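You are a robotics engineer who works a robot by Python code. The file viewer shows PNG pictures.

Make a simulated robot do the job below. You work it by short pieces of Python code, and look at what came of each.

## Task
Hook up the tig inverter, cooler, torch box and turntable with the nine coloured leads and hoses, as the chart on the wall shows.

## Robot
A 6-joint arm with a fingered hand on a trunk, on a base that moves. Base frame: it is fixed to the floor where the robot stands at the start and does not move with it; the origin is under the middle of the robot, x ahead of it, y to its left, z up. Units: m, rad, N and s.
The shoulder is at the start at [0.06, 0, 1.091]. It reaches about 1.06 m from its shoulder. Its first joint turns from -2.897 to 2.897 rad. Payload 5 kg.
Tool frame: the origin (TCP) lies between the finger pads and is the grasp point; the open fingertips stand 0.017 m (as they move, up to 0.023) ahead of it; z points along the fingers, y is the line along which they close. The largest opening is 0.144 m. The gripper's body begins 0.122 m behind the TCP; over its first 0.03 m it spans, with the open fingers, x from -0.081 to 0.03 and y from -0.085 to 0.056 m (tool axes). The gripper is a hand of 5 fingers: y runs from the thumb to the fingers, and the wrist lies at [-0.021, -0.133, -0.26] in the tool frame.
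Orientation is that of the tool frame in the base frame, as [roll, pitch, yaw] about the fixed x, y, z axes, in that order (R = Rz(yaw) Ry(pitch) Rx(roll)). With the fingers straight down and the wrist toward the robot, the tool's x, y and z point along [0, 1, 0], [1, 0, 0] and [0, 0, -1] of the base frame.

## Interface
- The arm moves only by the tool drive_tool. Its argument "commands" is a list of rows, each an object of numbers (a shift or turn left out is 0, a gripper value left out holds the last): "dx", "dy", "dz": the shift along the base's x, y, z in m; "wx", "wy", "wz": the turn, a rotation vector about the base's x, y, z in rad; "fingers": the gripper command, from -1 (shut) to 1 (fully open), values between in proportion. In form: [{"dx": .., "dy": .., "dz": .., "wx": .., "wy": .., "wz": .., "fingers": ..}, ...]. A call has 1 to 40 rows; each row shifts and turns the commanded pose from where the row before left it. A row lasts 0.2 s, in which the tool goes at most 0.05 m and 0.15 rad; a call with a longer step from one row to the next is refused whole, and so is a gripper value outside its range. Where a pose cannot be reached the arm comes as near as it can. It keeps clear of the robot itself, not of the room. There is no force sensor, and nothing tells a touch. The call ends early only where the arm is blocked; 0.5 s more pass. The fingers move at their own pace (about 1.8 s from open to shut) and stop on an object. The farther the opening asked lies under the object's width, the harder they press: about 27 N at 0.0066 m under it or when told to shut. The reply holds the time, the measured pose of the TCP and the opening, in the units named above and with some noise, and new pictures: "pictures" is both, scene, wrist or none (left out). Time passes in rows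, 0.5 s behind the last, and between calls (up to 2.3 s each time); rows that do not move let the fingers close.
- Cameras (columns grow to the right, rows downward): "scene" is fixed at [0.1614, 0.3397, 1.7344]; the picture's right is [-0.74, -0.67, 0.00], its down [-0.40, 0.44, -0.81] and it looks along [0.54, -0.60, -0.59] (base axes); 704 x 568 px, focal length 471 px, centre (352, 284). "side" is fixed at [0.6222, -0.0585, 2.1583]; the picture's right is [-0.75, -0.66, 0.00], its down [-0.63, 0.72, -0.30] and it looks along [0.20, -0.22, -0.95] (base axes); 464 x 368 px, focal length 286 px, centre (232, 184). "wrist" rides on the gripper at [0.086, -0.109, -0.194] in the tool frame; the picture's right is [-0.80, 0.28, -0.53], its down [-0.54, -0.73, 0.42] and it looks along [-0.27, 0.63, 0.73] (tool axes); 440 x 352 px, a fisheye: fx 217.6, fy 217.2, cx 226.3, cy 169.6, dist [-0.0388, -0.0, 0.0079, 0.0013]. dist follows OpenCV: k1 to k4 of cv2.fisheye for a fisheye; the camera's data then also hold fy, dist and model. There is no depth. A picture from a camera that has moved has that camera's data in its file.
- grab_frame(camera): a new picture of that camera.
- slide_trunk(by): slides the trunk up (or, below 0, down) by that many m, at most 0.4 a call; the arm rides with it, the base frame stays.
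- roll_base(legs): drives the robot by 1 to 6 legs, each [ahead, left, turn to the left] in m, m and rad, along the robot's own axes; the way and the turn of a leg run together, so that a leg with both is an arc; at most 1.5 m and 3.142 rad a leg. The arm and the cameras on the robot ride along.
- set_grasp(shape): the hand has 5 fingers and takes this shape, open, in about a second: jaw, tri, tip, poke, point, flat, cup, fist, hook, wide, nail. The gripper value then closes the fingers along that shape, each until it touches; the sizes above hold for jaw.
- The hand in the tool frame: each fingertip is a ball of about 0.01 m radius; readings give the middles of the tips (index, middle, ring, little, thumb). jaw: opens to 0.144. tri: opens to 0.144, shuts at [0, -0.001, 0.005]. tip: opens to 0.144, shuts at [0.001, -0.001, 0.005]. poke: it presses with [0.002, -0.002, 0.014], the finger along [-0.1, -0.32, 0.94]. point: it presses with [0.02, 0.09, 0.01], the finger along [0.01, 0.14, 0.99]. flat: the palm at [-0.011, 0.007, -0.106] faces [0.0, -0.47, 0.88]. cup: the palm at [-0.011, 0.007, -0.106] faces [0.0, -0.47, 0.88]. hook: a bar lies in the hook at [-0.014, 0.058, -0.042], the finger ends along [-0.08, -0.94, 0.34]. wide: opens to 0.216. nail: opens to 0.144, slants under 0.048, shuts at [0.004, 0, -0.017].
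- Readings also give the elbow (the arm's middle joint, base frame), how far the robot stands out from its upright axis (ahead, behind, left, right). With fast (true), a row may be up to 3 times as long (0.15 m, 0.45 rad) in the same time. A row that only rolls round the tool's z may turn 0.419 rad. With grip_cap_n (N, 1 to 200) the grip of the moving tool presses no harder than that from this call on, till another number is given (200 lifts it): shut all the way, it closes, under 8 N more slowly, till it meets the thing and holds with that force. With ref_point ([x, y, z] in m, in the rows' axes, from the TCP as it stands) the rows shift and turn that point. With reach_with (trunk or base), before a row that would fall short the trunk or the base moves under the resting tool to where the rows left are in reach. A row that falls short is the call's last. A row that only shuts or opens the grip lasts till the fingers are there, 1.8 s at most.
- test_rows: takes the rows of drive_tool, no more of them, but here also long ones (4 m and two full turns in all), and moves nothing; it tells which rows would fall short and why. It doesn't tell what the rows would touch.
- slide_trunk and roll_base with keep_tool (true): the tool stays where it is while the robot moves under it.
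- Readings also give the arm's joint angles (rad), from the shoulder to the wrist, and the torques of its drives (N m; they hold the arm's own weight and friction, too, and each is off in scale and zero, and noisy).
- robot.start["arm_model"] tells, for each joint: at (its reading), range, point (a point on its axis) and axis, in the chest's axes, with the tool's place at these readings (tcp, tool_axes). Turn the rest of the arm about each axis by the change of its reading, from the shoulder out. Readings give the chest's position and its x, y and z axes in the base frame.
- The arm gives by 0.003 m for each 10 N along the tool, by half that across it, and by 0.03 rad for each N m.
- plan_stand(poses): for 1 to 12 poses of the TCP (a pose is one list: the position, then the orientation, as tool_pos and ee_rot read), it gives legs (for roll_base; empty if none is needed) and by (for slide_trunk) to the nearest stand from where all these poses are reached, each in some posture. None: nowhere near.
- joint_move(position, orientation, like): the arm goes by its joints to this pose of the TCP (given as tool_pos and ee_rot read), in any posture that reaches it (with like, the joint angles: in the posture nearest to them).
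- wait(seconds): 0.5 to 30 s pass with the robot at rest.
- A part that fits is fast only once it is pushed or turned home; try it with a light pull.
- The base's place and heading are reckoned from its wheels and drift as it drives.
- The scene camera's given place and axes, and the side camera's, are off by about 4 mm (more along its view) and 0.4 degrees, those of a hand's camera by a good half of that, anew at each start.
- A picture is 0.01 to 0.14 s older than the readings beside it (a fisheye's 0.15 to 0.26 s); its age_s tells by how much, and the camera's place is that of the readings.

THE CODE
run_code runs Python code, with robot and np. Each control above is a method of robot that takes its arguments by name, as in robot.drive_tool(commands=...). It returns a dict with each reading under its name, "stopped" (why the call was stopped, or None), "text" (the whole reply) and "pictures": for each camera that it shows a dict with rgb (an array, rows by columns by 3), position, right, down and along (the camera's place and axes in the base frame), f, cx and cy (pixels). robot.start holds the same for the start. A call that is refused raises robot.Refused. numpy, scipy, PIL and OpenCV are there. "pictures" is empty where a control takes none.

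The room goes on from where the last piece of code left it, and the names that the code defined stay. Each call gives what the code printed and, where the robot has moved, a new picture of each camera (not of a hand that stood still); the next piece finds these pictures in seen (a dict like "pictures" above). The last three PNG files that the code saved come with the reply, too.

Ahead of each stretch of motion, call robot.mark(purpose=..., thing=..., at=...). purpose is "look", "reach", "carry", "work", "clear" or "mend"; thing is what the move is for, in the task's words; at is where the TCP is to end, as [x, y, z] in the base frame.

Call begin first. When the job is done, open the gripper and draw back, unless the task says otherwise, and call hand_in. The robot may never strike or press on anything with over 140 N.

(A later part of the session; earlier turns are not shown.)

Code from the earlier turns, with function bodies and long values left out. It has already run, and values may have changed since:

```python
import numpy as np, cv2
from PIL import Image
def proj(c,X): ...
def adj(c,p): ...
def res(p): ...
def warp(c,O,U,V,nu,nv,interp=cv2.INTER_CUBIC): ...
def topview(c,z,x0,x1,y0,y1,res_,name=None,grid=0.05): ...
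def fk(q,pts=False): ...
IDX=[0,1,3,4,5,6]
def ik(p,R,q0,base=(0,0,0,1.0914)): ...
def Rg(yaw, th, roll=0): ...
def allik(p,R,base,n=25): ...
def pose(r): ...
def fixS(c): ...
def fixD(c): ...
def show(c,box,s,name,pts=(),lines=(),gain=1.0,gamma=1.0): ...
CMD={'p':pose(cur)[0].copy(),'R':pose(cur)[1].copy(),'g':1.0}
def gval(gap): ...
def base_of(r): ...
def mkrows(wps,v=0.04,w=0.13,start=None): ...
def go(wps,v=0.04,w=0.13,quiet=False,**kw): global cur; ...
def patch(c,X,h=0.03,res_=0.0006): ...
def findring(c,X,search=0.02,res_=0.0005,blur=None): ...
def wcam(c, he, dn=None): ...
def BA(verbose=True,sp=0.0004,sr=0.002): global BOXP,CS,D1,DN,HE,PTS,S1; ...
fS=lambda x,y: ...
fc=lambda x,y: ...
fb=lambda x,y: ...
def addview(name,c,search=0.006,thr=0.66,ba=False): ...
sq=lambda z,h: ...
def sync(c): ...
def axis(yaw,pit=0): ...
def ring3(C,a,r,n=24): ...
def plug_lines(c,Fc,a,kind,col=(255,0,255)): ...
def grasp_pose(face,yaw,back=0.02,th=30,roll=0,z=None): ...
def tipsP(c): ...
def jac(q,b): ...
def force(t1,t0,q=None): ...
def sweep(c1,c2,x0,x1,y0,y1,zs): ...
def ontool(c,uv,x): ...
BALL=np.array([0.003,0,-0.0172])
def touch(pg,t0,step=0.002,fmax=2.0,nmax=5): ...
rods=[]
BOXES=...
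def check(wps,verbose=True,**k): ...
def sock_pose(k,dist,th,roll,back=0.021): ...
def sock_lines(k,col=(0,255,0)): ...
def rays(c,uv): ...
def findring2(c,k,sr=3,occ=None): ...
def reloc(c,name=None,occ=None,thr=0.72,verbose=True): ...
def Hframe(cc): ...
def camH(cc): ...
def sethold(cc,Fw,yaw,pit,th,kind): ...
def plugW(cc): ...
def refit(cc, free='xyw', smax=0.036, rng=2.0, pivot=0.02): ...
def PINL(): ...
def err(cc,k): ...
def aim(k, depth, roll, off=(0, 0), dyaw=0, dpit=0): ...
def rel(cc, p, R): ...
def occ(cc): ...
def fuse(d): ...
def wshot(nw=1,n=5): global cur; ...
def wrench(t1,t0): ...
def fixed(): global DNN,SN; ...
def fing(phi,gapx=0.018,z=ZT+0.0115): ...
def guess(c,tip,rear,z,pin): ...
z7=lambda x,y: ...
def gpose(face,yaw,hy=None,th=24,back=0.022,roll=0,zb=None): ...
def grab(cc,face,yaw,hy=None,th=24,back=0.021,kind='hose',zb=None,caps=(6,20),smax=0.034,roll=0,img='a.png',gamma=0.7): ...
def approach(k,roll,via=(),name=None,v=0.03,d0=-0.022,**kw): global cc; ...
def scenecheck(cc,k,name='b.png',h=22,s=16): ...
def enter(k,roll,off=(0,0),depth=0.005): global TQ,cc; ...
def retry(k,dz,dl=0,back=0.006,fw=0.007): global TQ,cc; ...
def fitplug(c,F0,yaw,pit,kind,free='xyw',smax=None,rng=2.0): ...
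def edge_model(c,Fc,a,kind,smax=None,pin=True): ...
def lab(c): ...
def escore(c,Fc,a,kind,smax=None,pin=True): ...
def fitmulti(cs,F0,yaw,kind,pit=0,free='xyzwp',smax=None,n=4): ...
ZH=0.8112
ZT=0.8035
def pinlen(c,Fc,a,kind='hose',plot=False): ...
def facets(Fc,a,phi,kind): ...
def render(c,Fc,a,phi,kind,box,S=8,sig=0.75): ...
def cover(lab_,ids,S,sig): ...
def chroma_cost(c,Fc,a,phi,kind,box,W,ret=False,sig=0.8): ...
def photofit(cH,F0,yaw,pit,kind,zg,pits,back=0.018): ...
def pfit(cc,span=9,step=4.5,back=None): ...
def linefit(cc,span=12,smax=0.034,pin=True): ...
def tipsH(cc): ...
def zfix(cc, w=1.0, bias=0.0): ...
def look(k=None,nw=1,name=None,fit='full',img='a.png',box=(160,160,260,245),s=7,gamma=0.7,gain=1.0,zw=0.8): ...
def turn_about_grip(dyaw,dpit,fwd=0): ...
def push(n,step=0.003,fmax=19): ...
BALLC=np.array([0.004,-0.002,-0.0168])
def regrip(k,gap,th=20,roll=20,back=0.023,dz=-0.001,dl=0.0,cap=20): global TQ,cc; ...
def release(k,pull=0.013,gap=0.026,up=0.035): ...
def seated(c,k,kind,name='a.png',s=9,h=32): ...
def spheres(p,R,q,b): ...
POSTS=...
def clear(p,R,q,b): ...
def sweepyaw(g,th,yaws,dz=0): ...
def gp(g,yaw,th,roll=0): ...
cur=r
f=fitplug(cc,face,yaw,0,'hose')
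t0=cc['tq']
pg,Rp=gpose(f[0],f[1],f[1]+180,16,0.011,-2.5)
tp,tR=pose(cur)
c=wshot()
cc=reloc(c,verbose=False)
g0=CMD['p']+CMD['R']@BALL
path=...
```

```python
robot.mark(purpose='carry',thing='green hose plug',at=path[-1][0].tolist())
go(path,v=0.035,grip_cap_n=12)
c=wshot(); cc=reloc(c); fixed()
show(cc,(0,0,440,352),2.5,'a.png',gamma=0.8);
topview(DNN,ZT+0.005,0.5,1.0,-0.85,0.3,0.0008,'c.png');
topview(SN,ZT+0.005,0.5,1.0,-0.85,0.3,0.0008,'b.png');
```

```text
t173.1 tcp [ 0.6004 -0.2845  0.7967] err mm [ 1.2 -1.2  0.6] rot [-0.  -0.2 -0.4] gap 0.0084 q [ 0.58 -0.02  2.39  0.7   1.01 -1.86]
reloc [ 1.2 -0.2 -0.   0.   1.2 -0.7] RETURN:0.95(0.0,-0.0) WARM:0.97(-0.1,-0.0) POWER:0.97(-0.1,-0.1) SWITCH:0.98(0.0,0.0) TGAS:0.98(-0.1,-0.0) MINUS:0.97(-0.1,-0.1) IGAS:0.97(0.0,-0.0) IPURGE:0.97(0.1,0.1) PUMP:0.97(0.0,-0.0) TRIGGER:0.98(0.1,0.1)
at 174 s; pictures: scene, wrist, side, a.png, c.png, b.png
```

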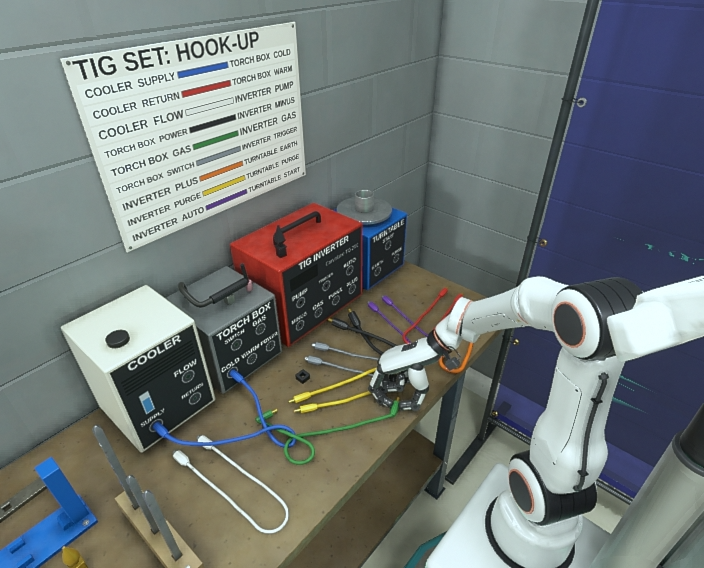

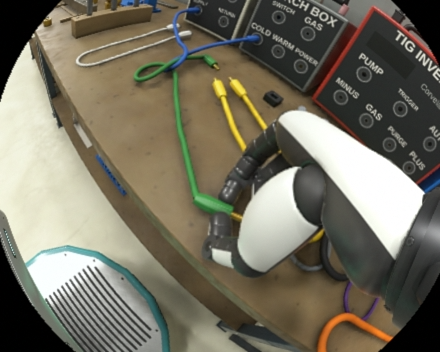

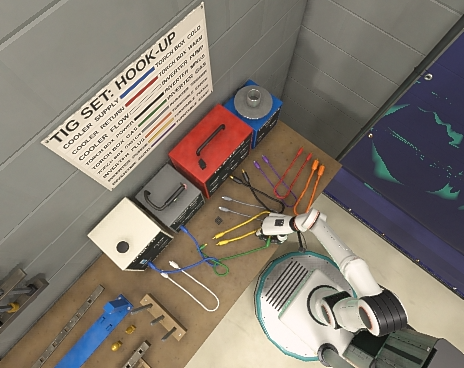

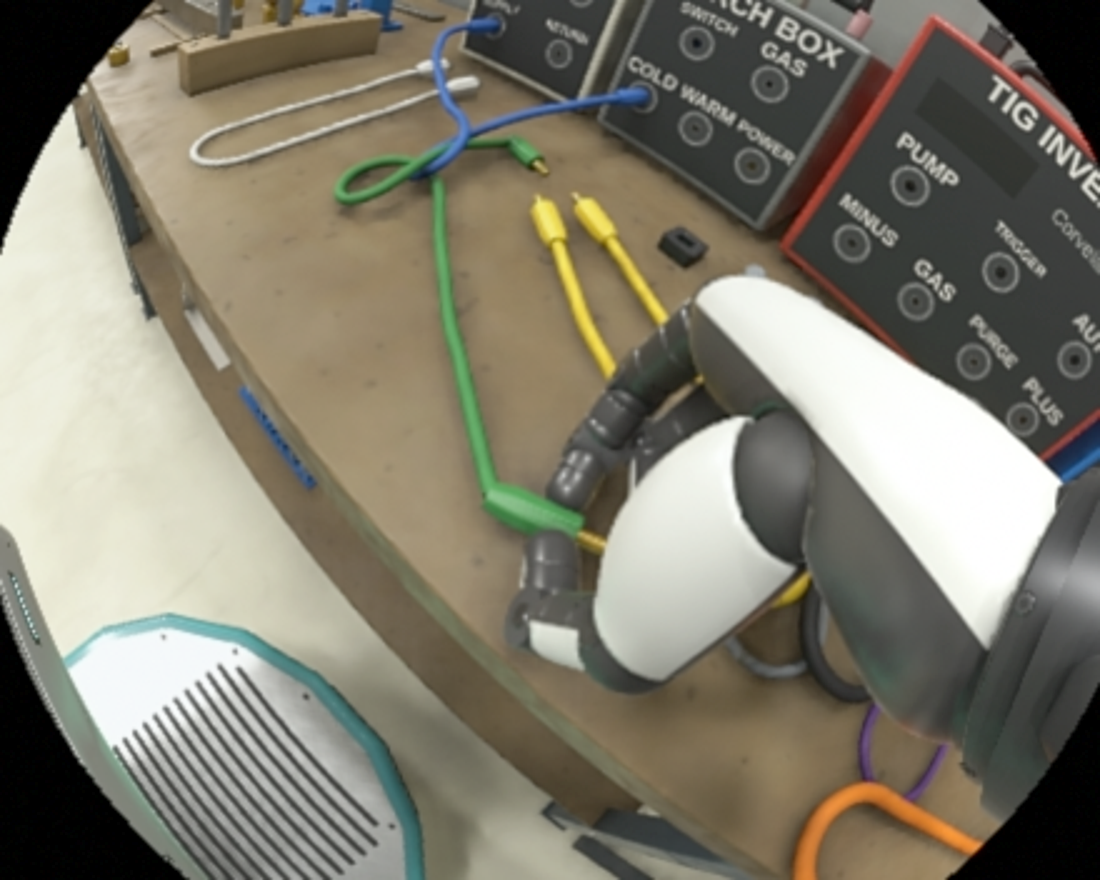

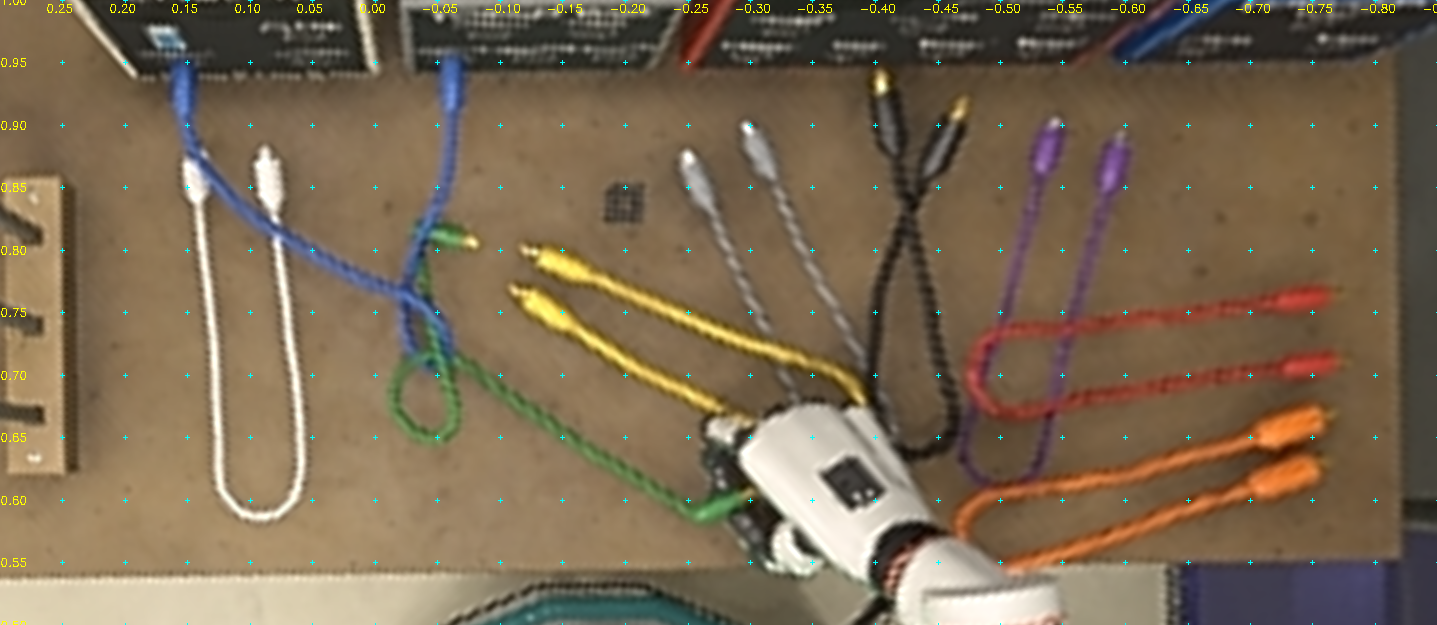

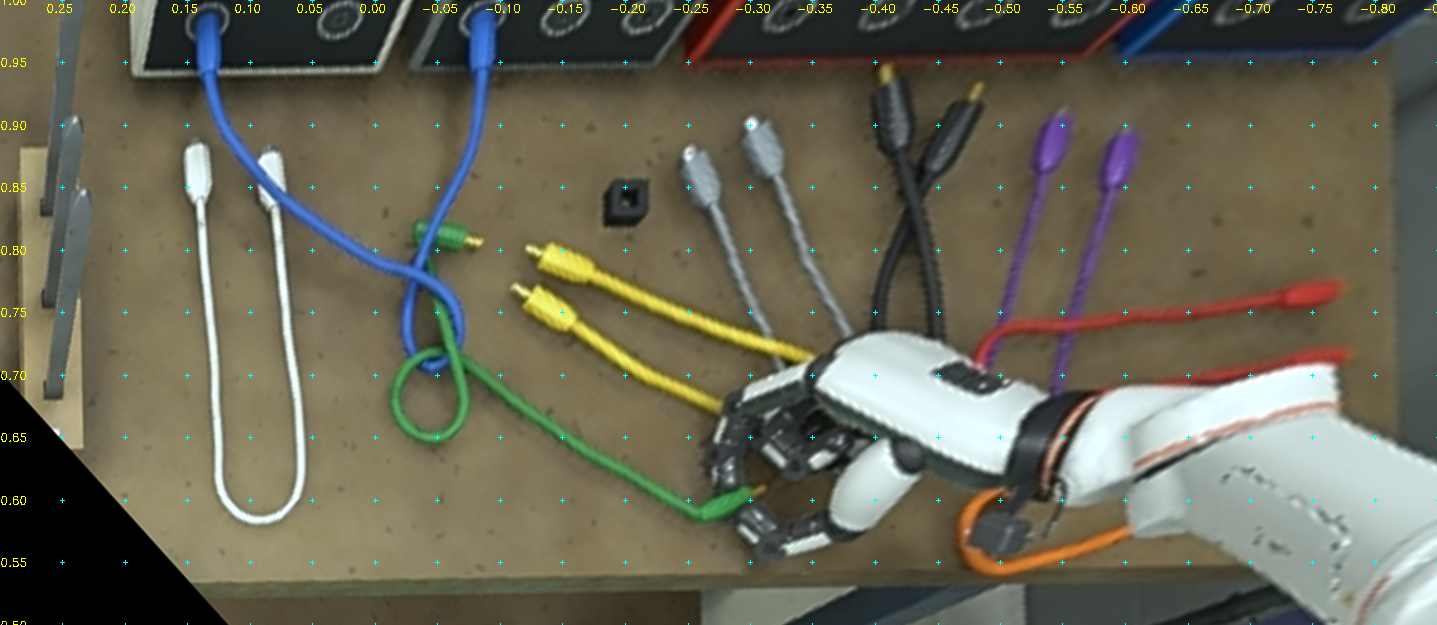

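```python
X=np.array([0.73,-0.04,0.825])
ims=[]
for cam,h,s in((cc,50,7),(SN,50,7),(DNN,35,10)):
    u=proj(cam,X); ims.append(show(cam,(u[0]-h,u[1]-h,u[0]+h,u[1]+h),s,None,gamma=0.8))
Image.fromarray(np.hstack([i[:690,:690] for i in ims])).save('a.png')
print(force(cc['tq'],t0))
```

```text
[-16.   -4.2  18.7]
at 174 s; pictures: none, as the robot has not moved
```

```python
import os
print(os.getcwd(),[i.shape for i in ims])
Image.fromarray(np.hstack([i[:690,:690] for i in ims[:2]])).save('b.png')
Image.fromarray(ims[2]).save('c.png')
```

```text
/workdir/runs/start0 [(700, 700, 3), (700, 700, 3), (700, 700, 3)]
at 174 s; pictures: b.png, c.png
```

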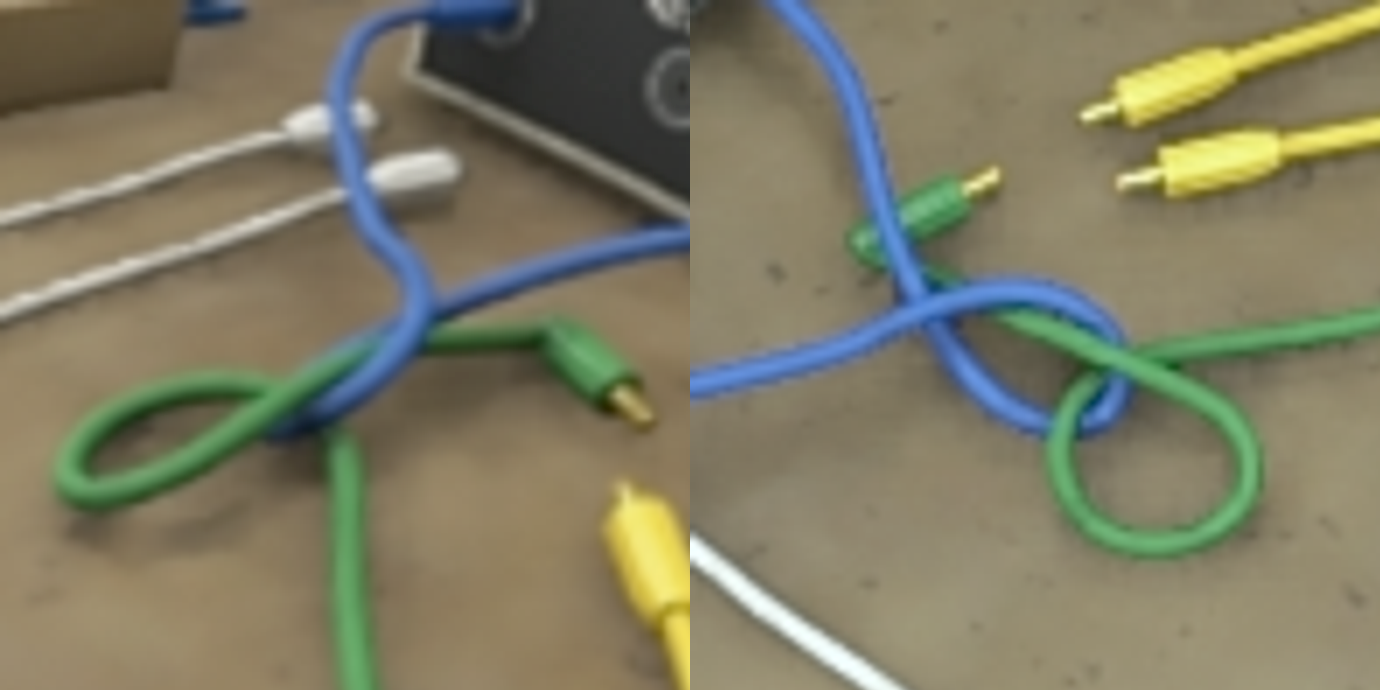

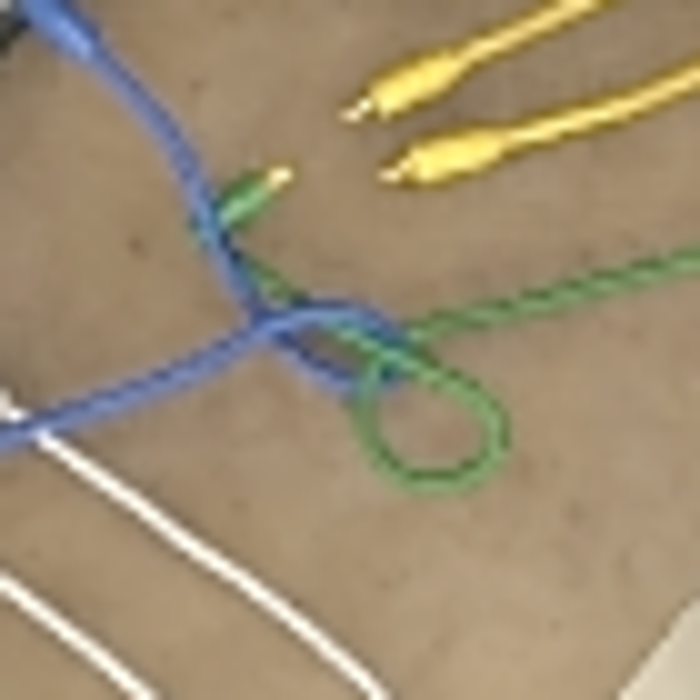

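```python
path=[gp([0.595,-0.30,0.845],112,16,5)+(-1,0.02),gp([0.575,-0.42,0.865],85,16,10)+(-1,0.025)]
print(check(path+[gp([0.56,-0.56,0.865],85,16,10)+(-1,0.025)]))
path2=[gp([0.595,-0.30,0.845],115,16,0)+(-1,0.02),gp([0.575,-0.42,0.865],110,16,0)+(-1,0.025)]
print(check(path2+[gp([0.56,-0.56,0.865],105,16,0)+(-1,0.025)]))
```

```text
rows 13 ikerr 0.0000 jump 0.12 marg 0.21 qend [ 1.05  0.17  1.95  0.3   1.2  -1.51] clear {}
True
rows 13 ikerr 0.0000 jump 0.06 marg 0.20 qend [ 1.1   0.28  1.86  0.33  1.45 -2.02] clear {}
True
at 174 s; pictures: none, as the robot has not moved
```

```python
path=[gp([0.595,-0.30,0.845],110,16,3)+(-1,0.02),gp([0.575,-0.42,0.865],95,16,5)+(-1,0.025)]
robot.mark(purpose='work',thing='green hose',at=path[-1][0].tolist())
assert check(path)
go(path)
c=wshot(); cc=reloc(c); fixed()
def zoom3(X,hs=(70,70,45),name='a.png',W=600,cams=None):
    ims=[]
    for cam,h in zip(cams or (cc,SN,DNN),hs):
        u=proj(cam,np.array(X)); ims.append(show(cam,(u[0]-h,u[1]-h,u[0]+h,u[1]+h),W/(2*h)+0.05,None,gamma=0.8)[:W,:W])
    Image.fromarray(np.hstack(ims)).save(name)
zoom3([0.72,-0.08,0.825],name='d.png')
```

```text
rows 7 ikerr 0.0000 jump 0.10 marg 0.19 qend [ 0.86 -0.06  2.25  0.46  1.11 -1.59] clear {}
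t175.4 tcp [ 0.5734 -0.418   0.8453] err mm [ 0.1  0.3 -2.4] rot [-0.   0.2 -0. ] gap 0.0085 q [ 0.86 -0.06  2.25  0.46  1.11 -1.59]
reloc [ 0.7  0.   0.3  2.5 -1.2  0.2] WARM:0.95(-0.0,0.1) POWER:0.96(-0.0,0.0) MINUS:0.98(-0.1,-0.1) IGAS:0.96(-0.0,-0.1) IPURGE:0.97(-0.0,-0.0) PLUS:0.97(-0.1,-0.1) PUMP:0.97(-0.0,0.1) TRIGGER:0.97(0.1,0.0) AUTO:0.97(0.0,0.1) EARTH:0.96(-0.0,-0.1) TPURGE:0.97(0.1,0.1) START:0.97(0.1,0.0)
at 176 s; pictures: scene, wrist, side, d.png
```

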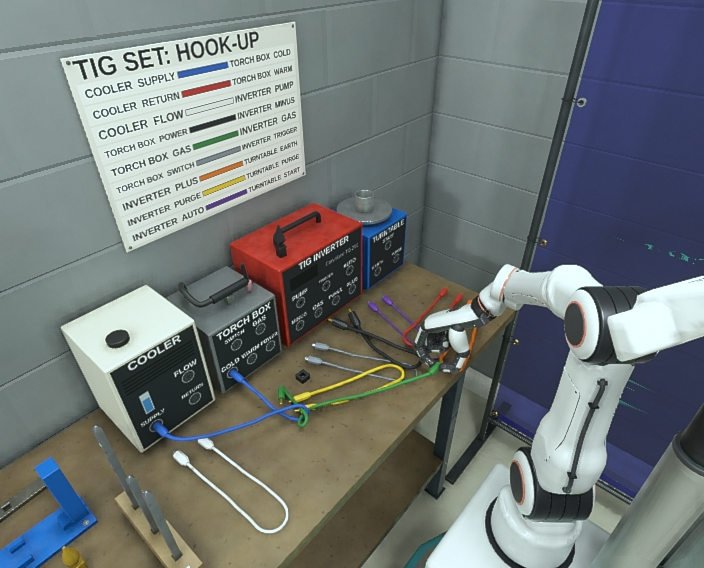

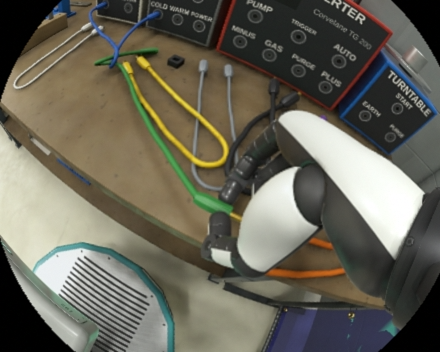

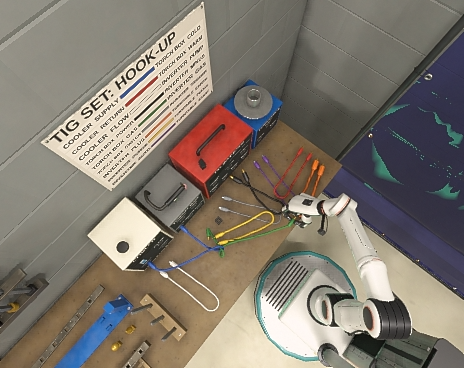

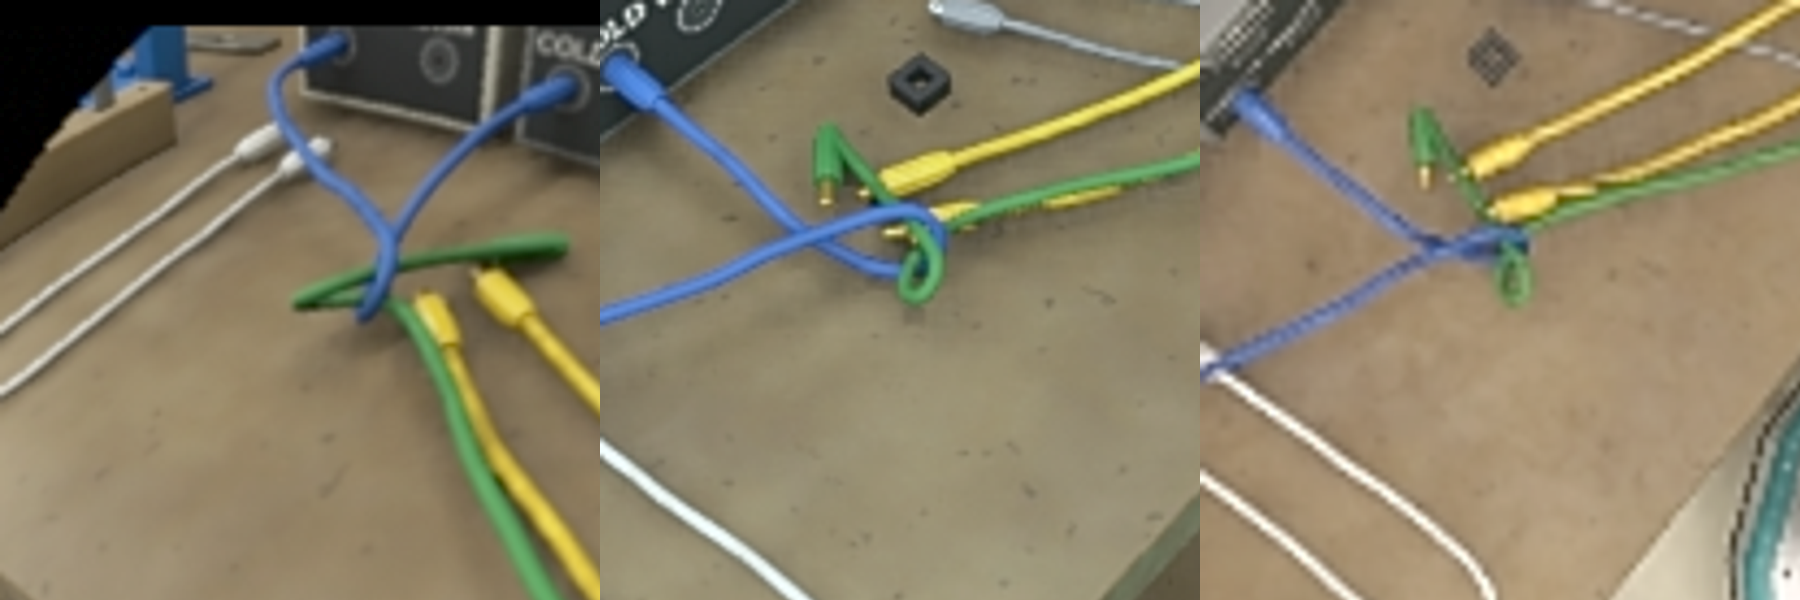

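```python
path=[gp([0.56,-0.49,0.865],92,16,5)+(-1,0.02)]
robot.mark(purpose='work',thing='green hose',at=path[-1][0].tolist())
assert check(path)
go(path)
c=wshot(); cc=reloc(c,verbose=False); fixed()
zoom3([0.72,-0.13,0.825],name='d.png')
```

```text
rows 4 ikerr 0.0000 jump 0.04 marg 0.35 qend [ 1.    0.05  2.13  0.42  1.18 -1.67] clear {}
t177.3 tcp [ 0.5576 -0.4875  0.8471] err mm [-0.8  0.7 -0.6] rot [-0.2  0.4 -0.2] gap 0.0082 q [ 1.    0.04  2.13  0.41  1.17 -1.66]
at 178 s; pictures: scene, wrist, side, d.png
```

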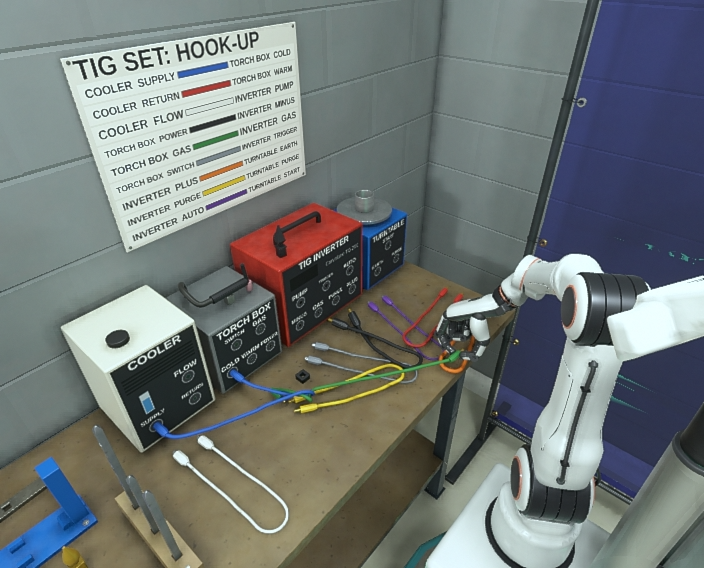

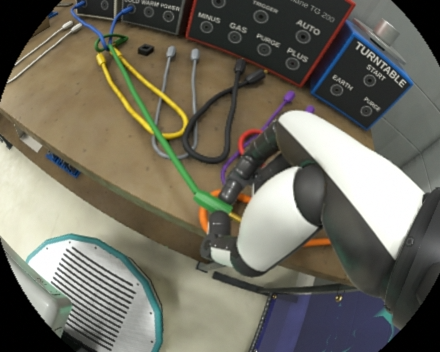

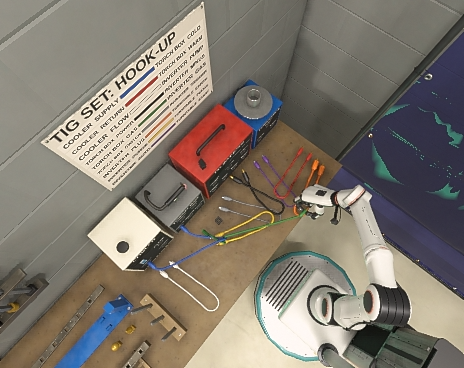

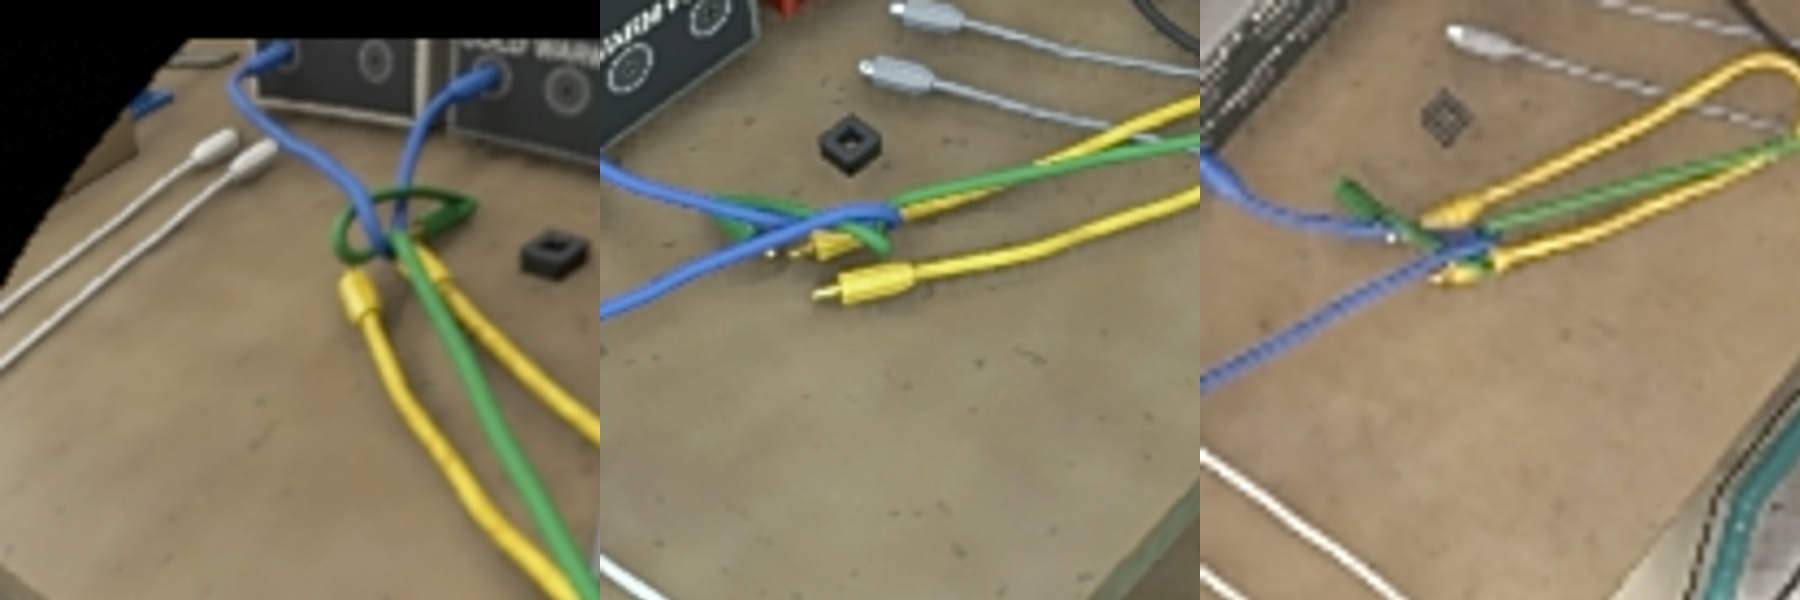

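```python
zoom3([0.775,-0.13,0.83],hs=(35,35,22),name='e.png',W=620)
```

```text
at 178 s; pictures: e.png
```

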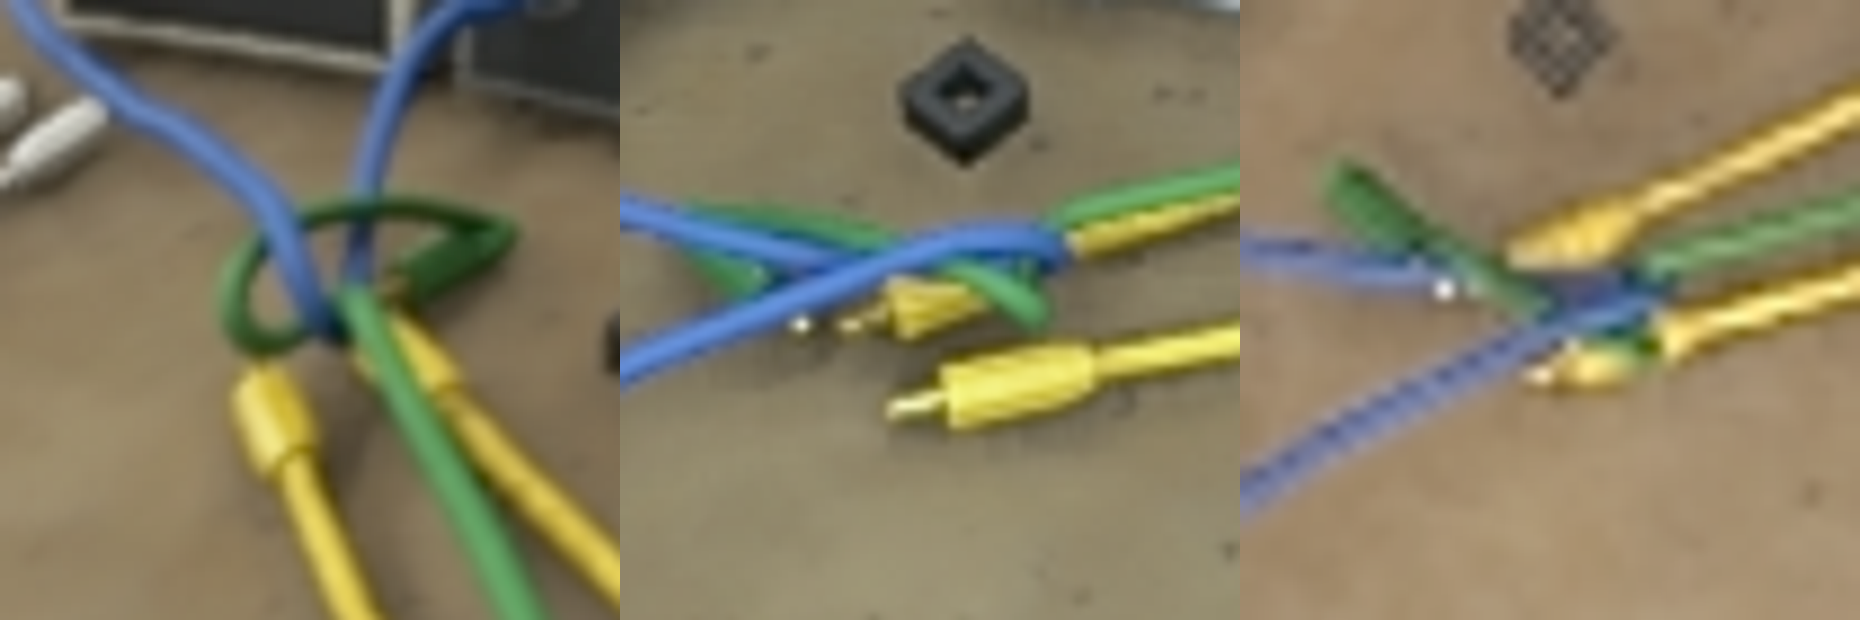

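```python
tq0=cc['tq']
path=[gp([0.555,-0.55,0.865],88,16,5)+(-1,0.02)]
robot.mark(purpose='work',thing='green hose',at=path[-1][0].tolist())
assert check(path)
go(path)
c=wshot(); cc=reloc(c,verbose=False); fixed()
zoom3([0.765,-0.15,0.83],hs=(50,55,35),name='d.png')
```

```text
rows 4 ikerr 0.0000 jump 0.04 marg 0.46 qend [ 1.09  0.15  2.01  0.4   1.21 -1.67] clear {}
t180.0 tcp [ 0.5543 -0.5486  0.8476] err mm [ 0.7 -0.5 -0.1] rot [ 0.   0.3 -0. ] gap 0.0002 q [ 1.08  0.14  2.01  0.39  1.21 -1.66]
at 181 s; pictures: scene, wrist, side, d.png
```

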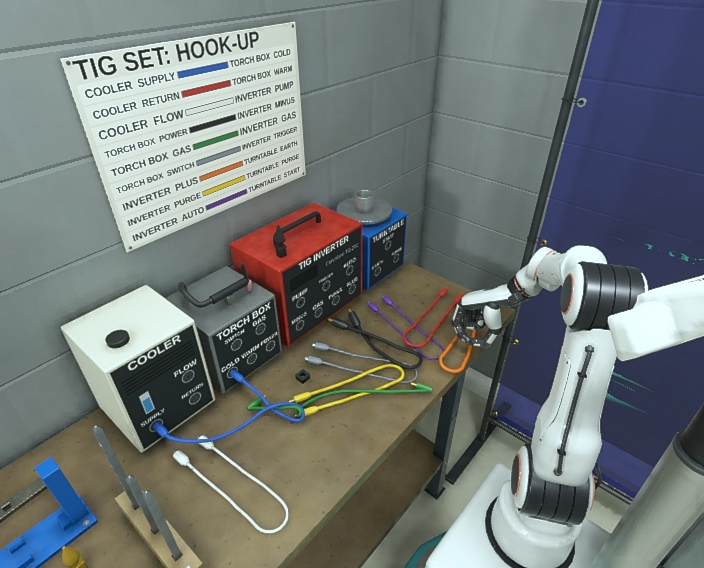

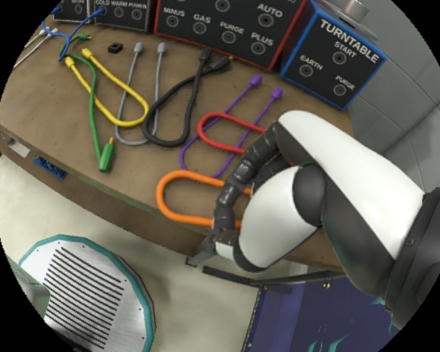

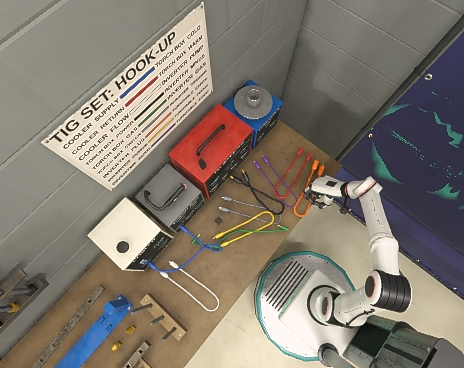

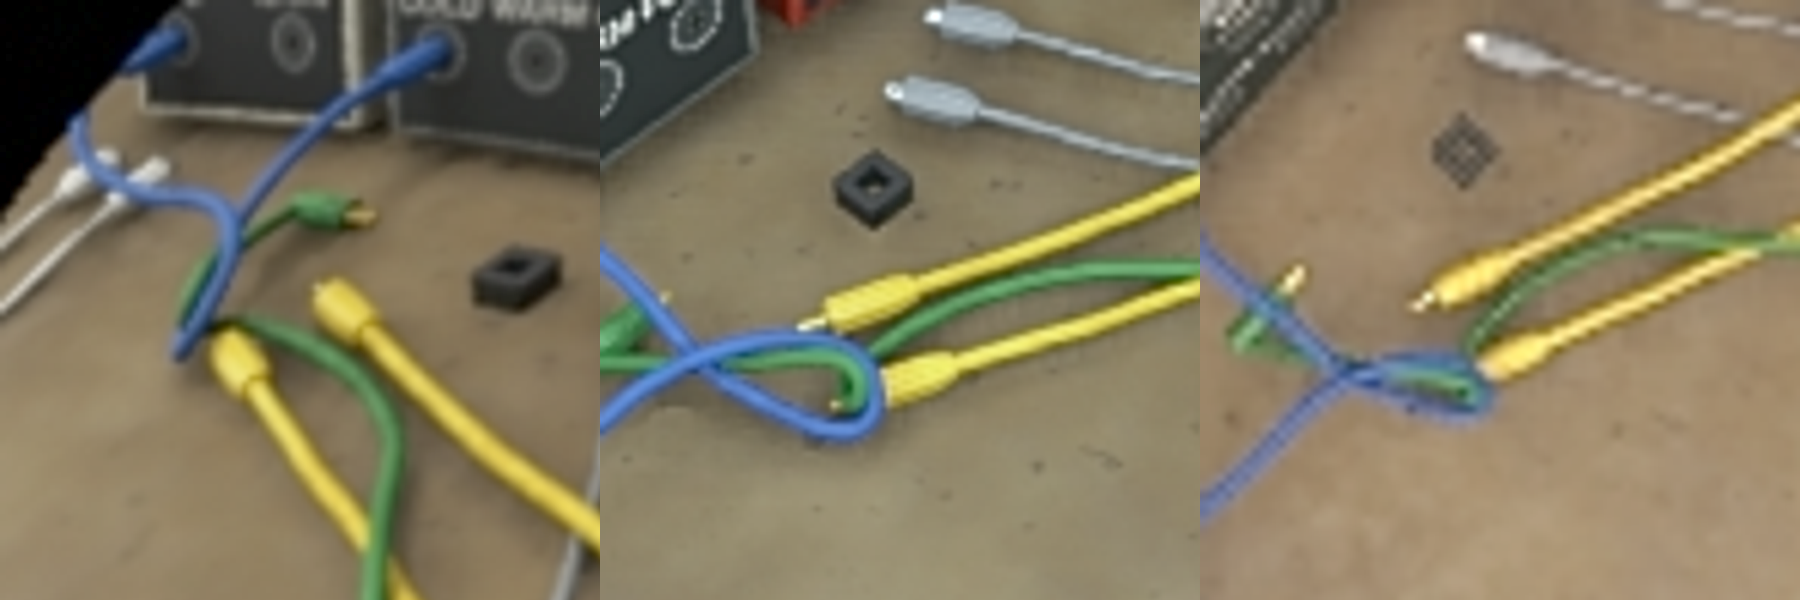

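```python
topview(DNN,ZT+0.005,0.5,1.0,-0.85,0.3,0.0008,'c.png');
topview(SN,ZT+0.005,0.5,1.0,-0.85,0.3,0.0008,'b.png');
show(cc,(0,0,300,240),4.5,'a.png',gamma=0.8);
```

```text
at 181 s; pictures: c.png, b.png, a.png
```

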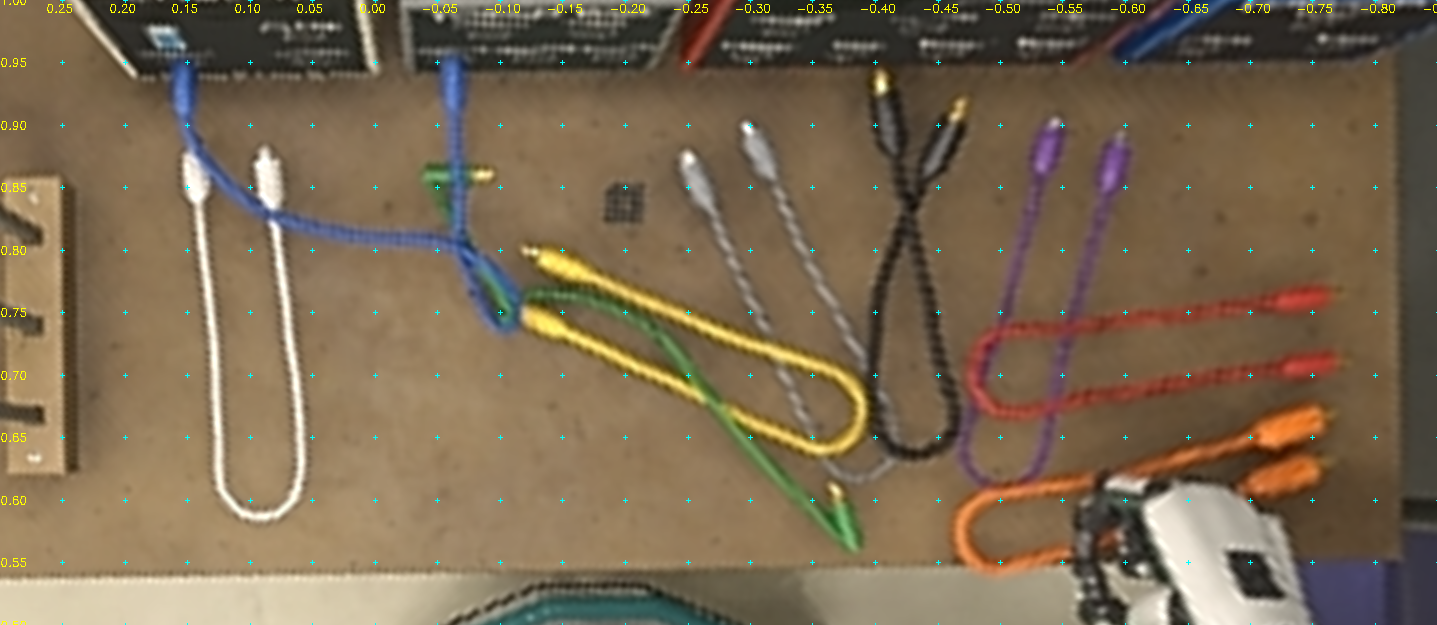

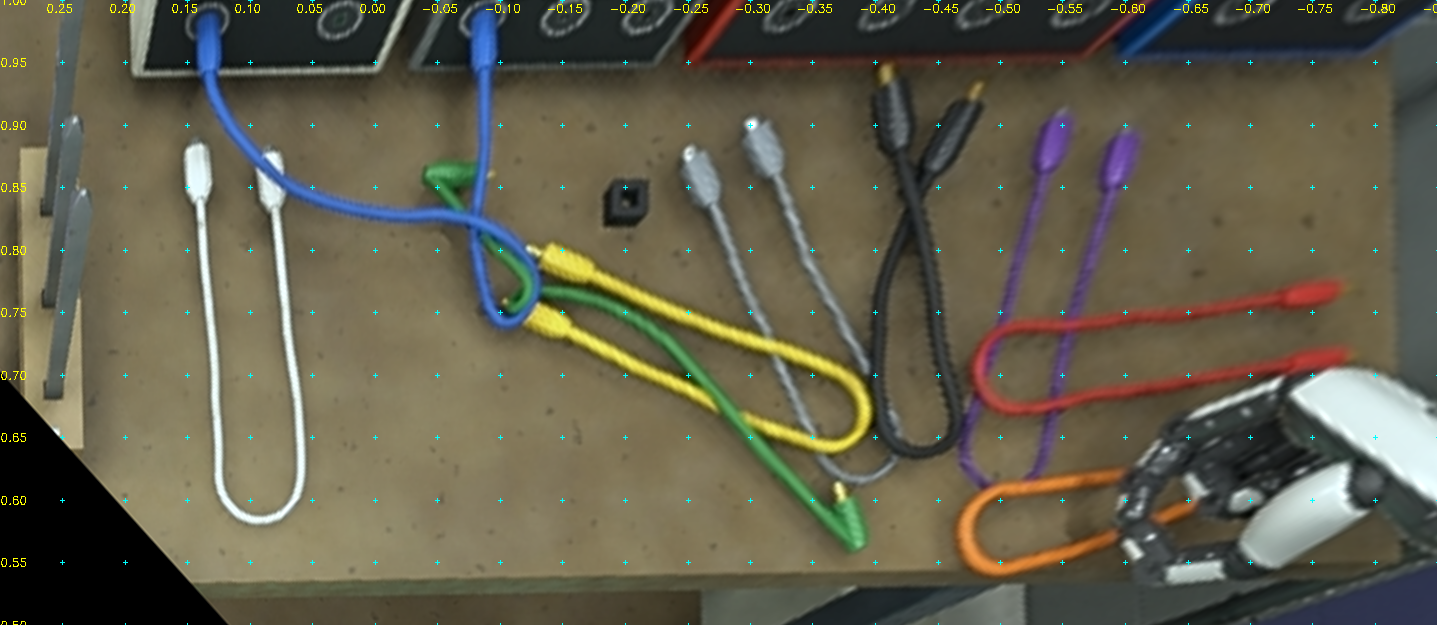

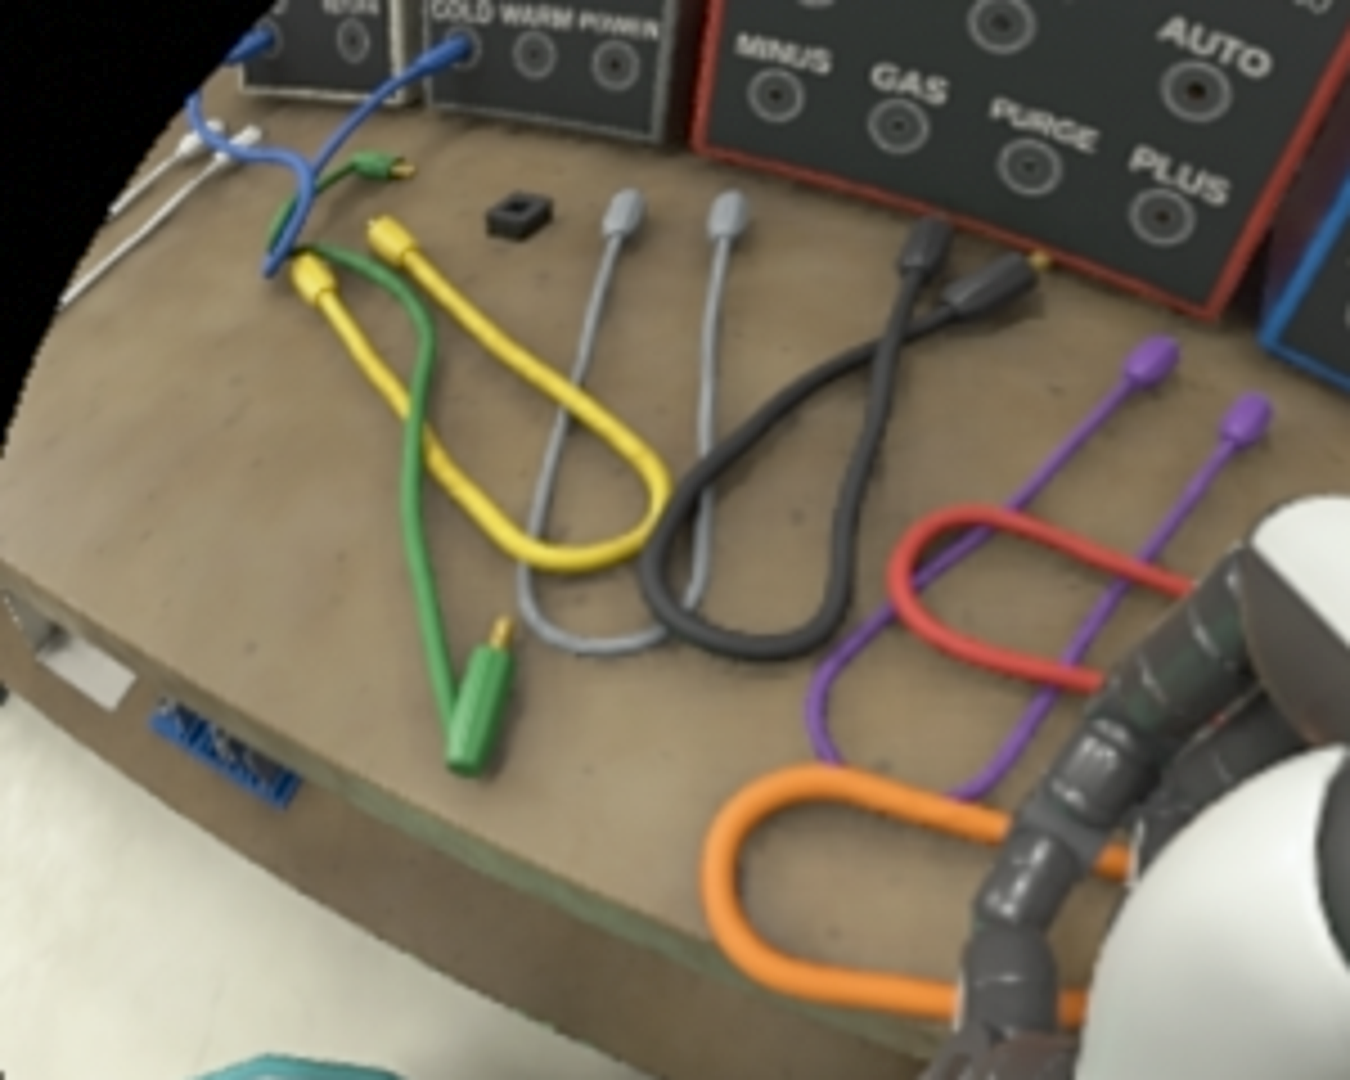

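```python
zoom3([0.785,-0.095,0.825],hs=(28,30,20),name='e.png',W=640)
for cam,h in zip((cc,SN,DNN),(28,30,20)): print(np.round(proj(cam,np.array([0.785,-0.095,0.825]))-h))
```

```text
[43. 19.]
[255. 378.]
[192. 224.]
at 181 s; pictures: e.png
```

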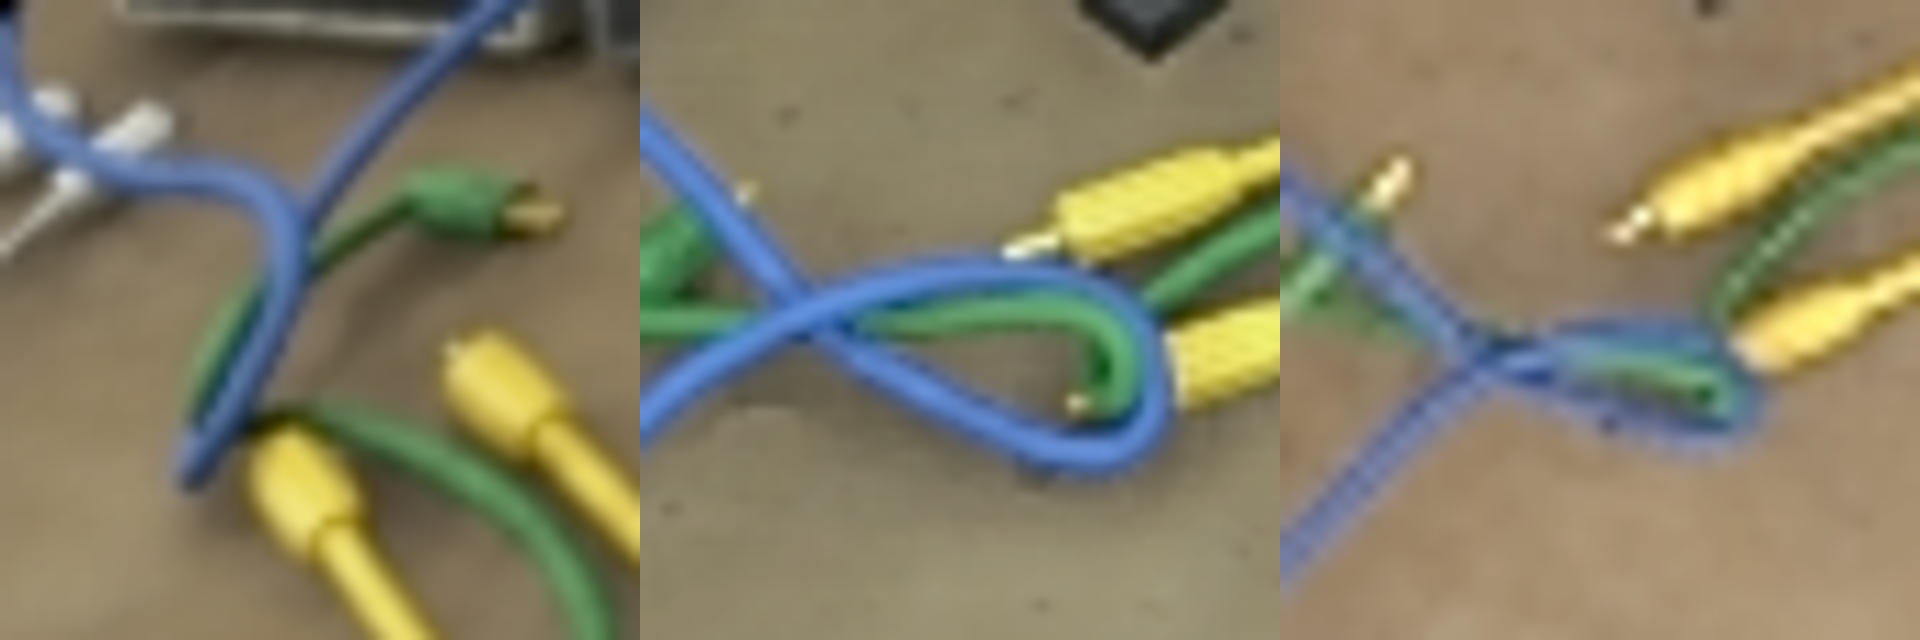

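```python
R1=np.array([0.766,-0.764,ZH]); 
fr=fitmulti([SN,DNN],R1,-81,'hose',free='xyw'); print(fr)
pg,Rp=gpose(fr[0],fr[1],-78,22,0.021,-2.5)
for rr in (-20,0,20):
    path=[gp([0.60,-0.60,0.91],45,18,rr)+(0.028,),gp([0.70,-0.68,0.91],-30,20,rr/2)+(0.028,),(pg+[0,0,0.035],Rp,0.028)]
    print(rr,check(path+[(pg,Rp)]))
```

```text
(array([ 0.7637, -0.7528,  0.8112]), np.float64(-82.05093713575685), 0.0, np.float64(4.836114353515306))
rows 26 ikerr 0.0557 jump 1.76 marg 0.00 qend [ 0.5   0.91  1.1   2.86 -1.72  0.13] clear {'w2-tt': 25}
-20 False
rows 25 ikerr 0.0000 jump 0.46 marg 0.42 qend [ 0.51  1.11  0.69 -1.41  2.09  1.88] clear {'w1-tt': 23, 'w2-tt': 25, 'w1-inv': 28}
0 True
rows 26 ikerr 0.0000 jump 0.29 marg 0.57 qend [ 0.51  1.11  0.69 -1.41  2.09  1.88] clear {'w1-tt': 23, 'w2-tt': 25, 'w1-inv': 28}
20 True
at 181 s; pictures: none, as the robot has not moved
```

```python
rr=15
path=[gp([0.60,-0.60,0.91],45,18,rr)+(0.028,),gp([0.70,-0.68,0.90],-30,20,rr/2)+(0.028,),(pg+[0,0,0.035],Rp,0.028)]
assert check(path+[(pg,Rp)])
robot.mark(purpose='reach',thing='red hose plug',at=pg.tolist())
go(path,w=0.145)
c=wshot(); cc=reloc(c)
f=fitplug(cc,fr[0],fr[1],0,'hose',rng=3); print(f)
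show(cc,(0,0,440,352),2.5,'a.png',gamma=0.8);
show(cc,(150,150,290,280),7,'b.png',lines=plug_lines(cc,f[0],axis(f[1]),'hose'),gamma=0.7);
```

```text
rows 25 ikerr 0.0000 jump 0.29 marg 0.56 qend [ 0.51  1.11  0.69 -1.41  2.09  1.88] clear {'w1-tt': 23, 'w2-tt': 25, 'w1-inv': 28}
t186.2 tcp [ 0.7642 -0.7342  0.8275] err mm [ 3.3  1.5 -1.6] rot [ 0.1 -0.  -0. ] gap 0.0242 q [ 0.5   1.09  0.63 -1.47  2.18  1.78]
reloc [0. 0. 0. 0. 0. 0.] 
(array([ 0.7658, -0.7528,  0.8112]), np.float64(-77.57121200809829), 0.0, np.float64(2.764993017409254))
at 187 s; pictures: scene, wrist, side, a.png, b.png
```

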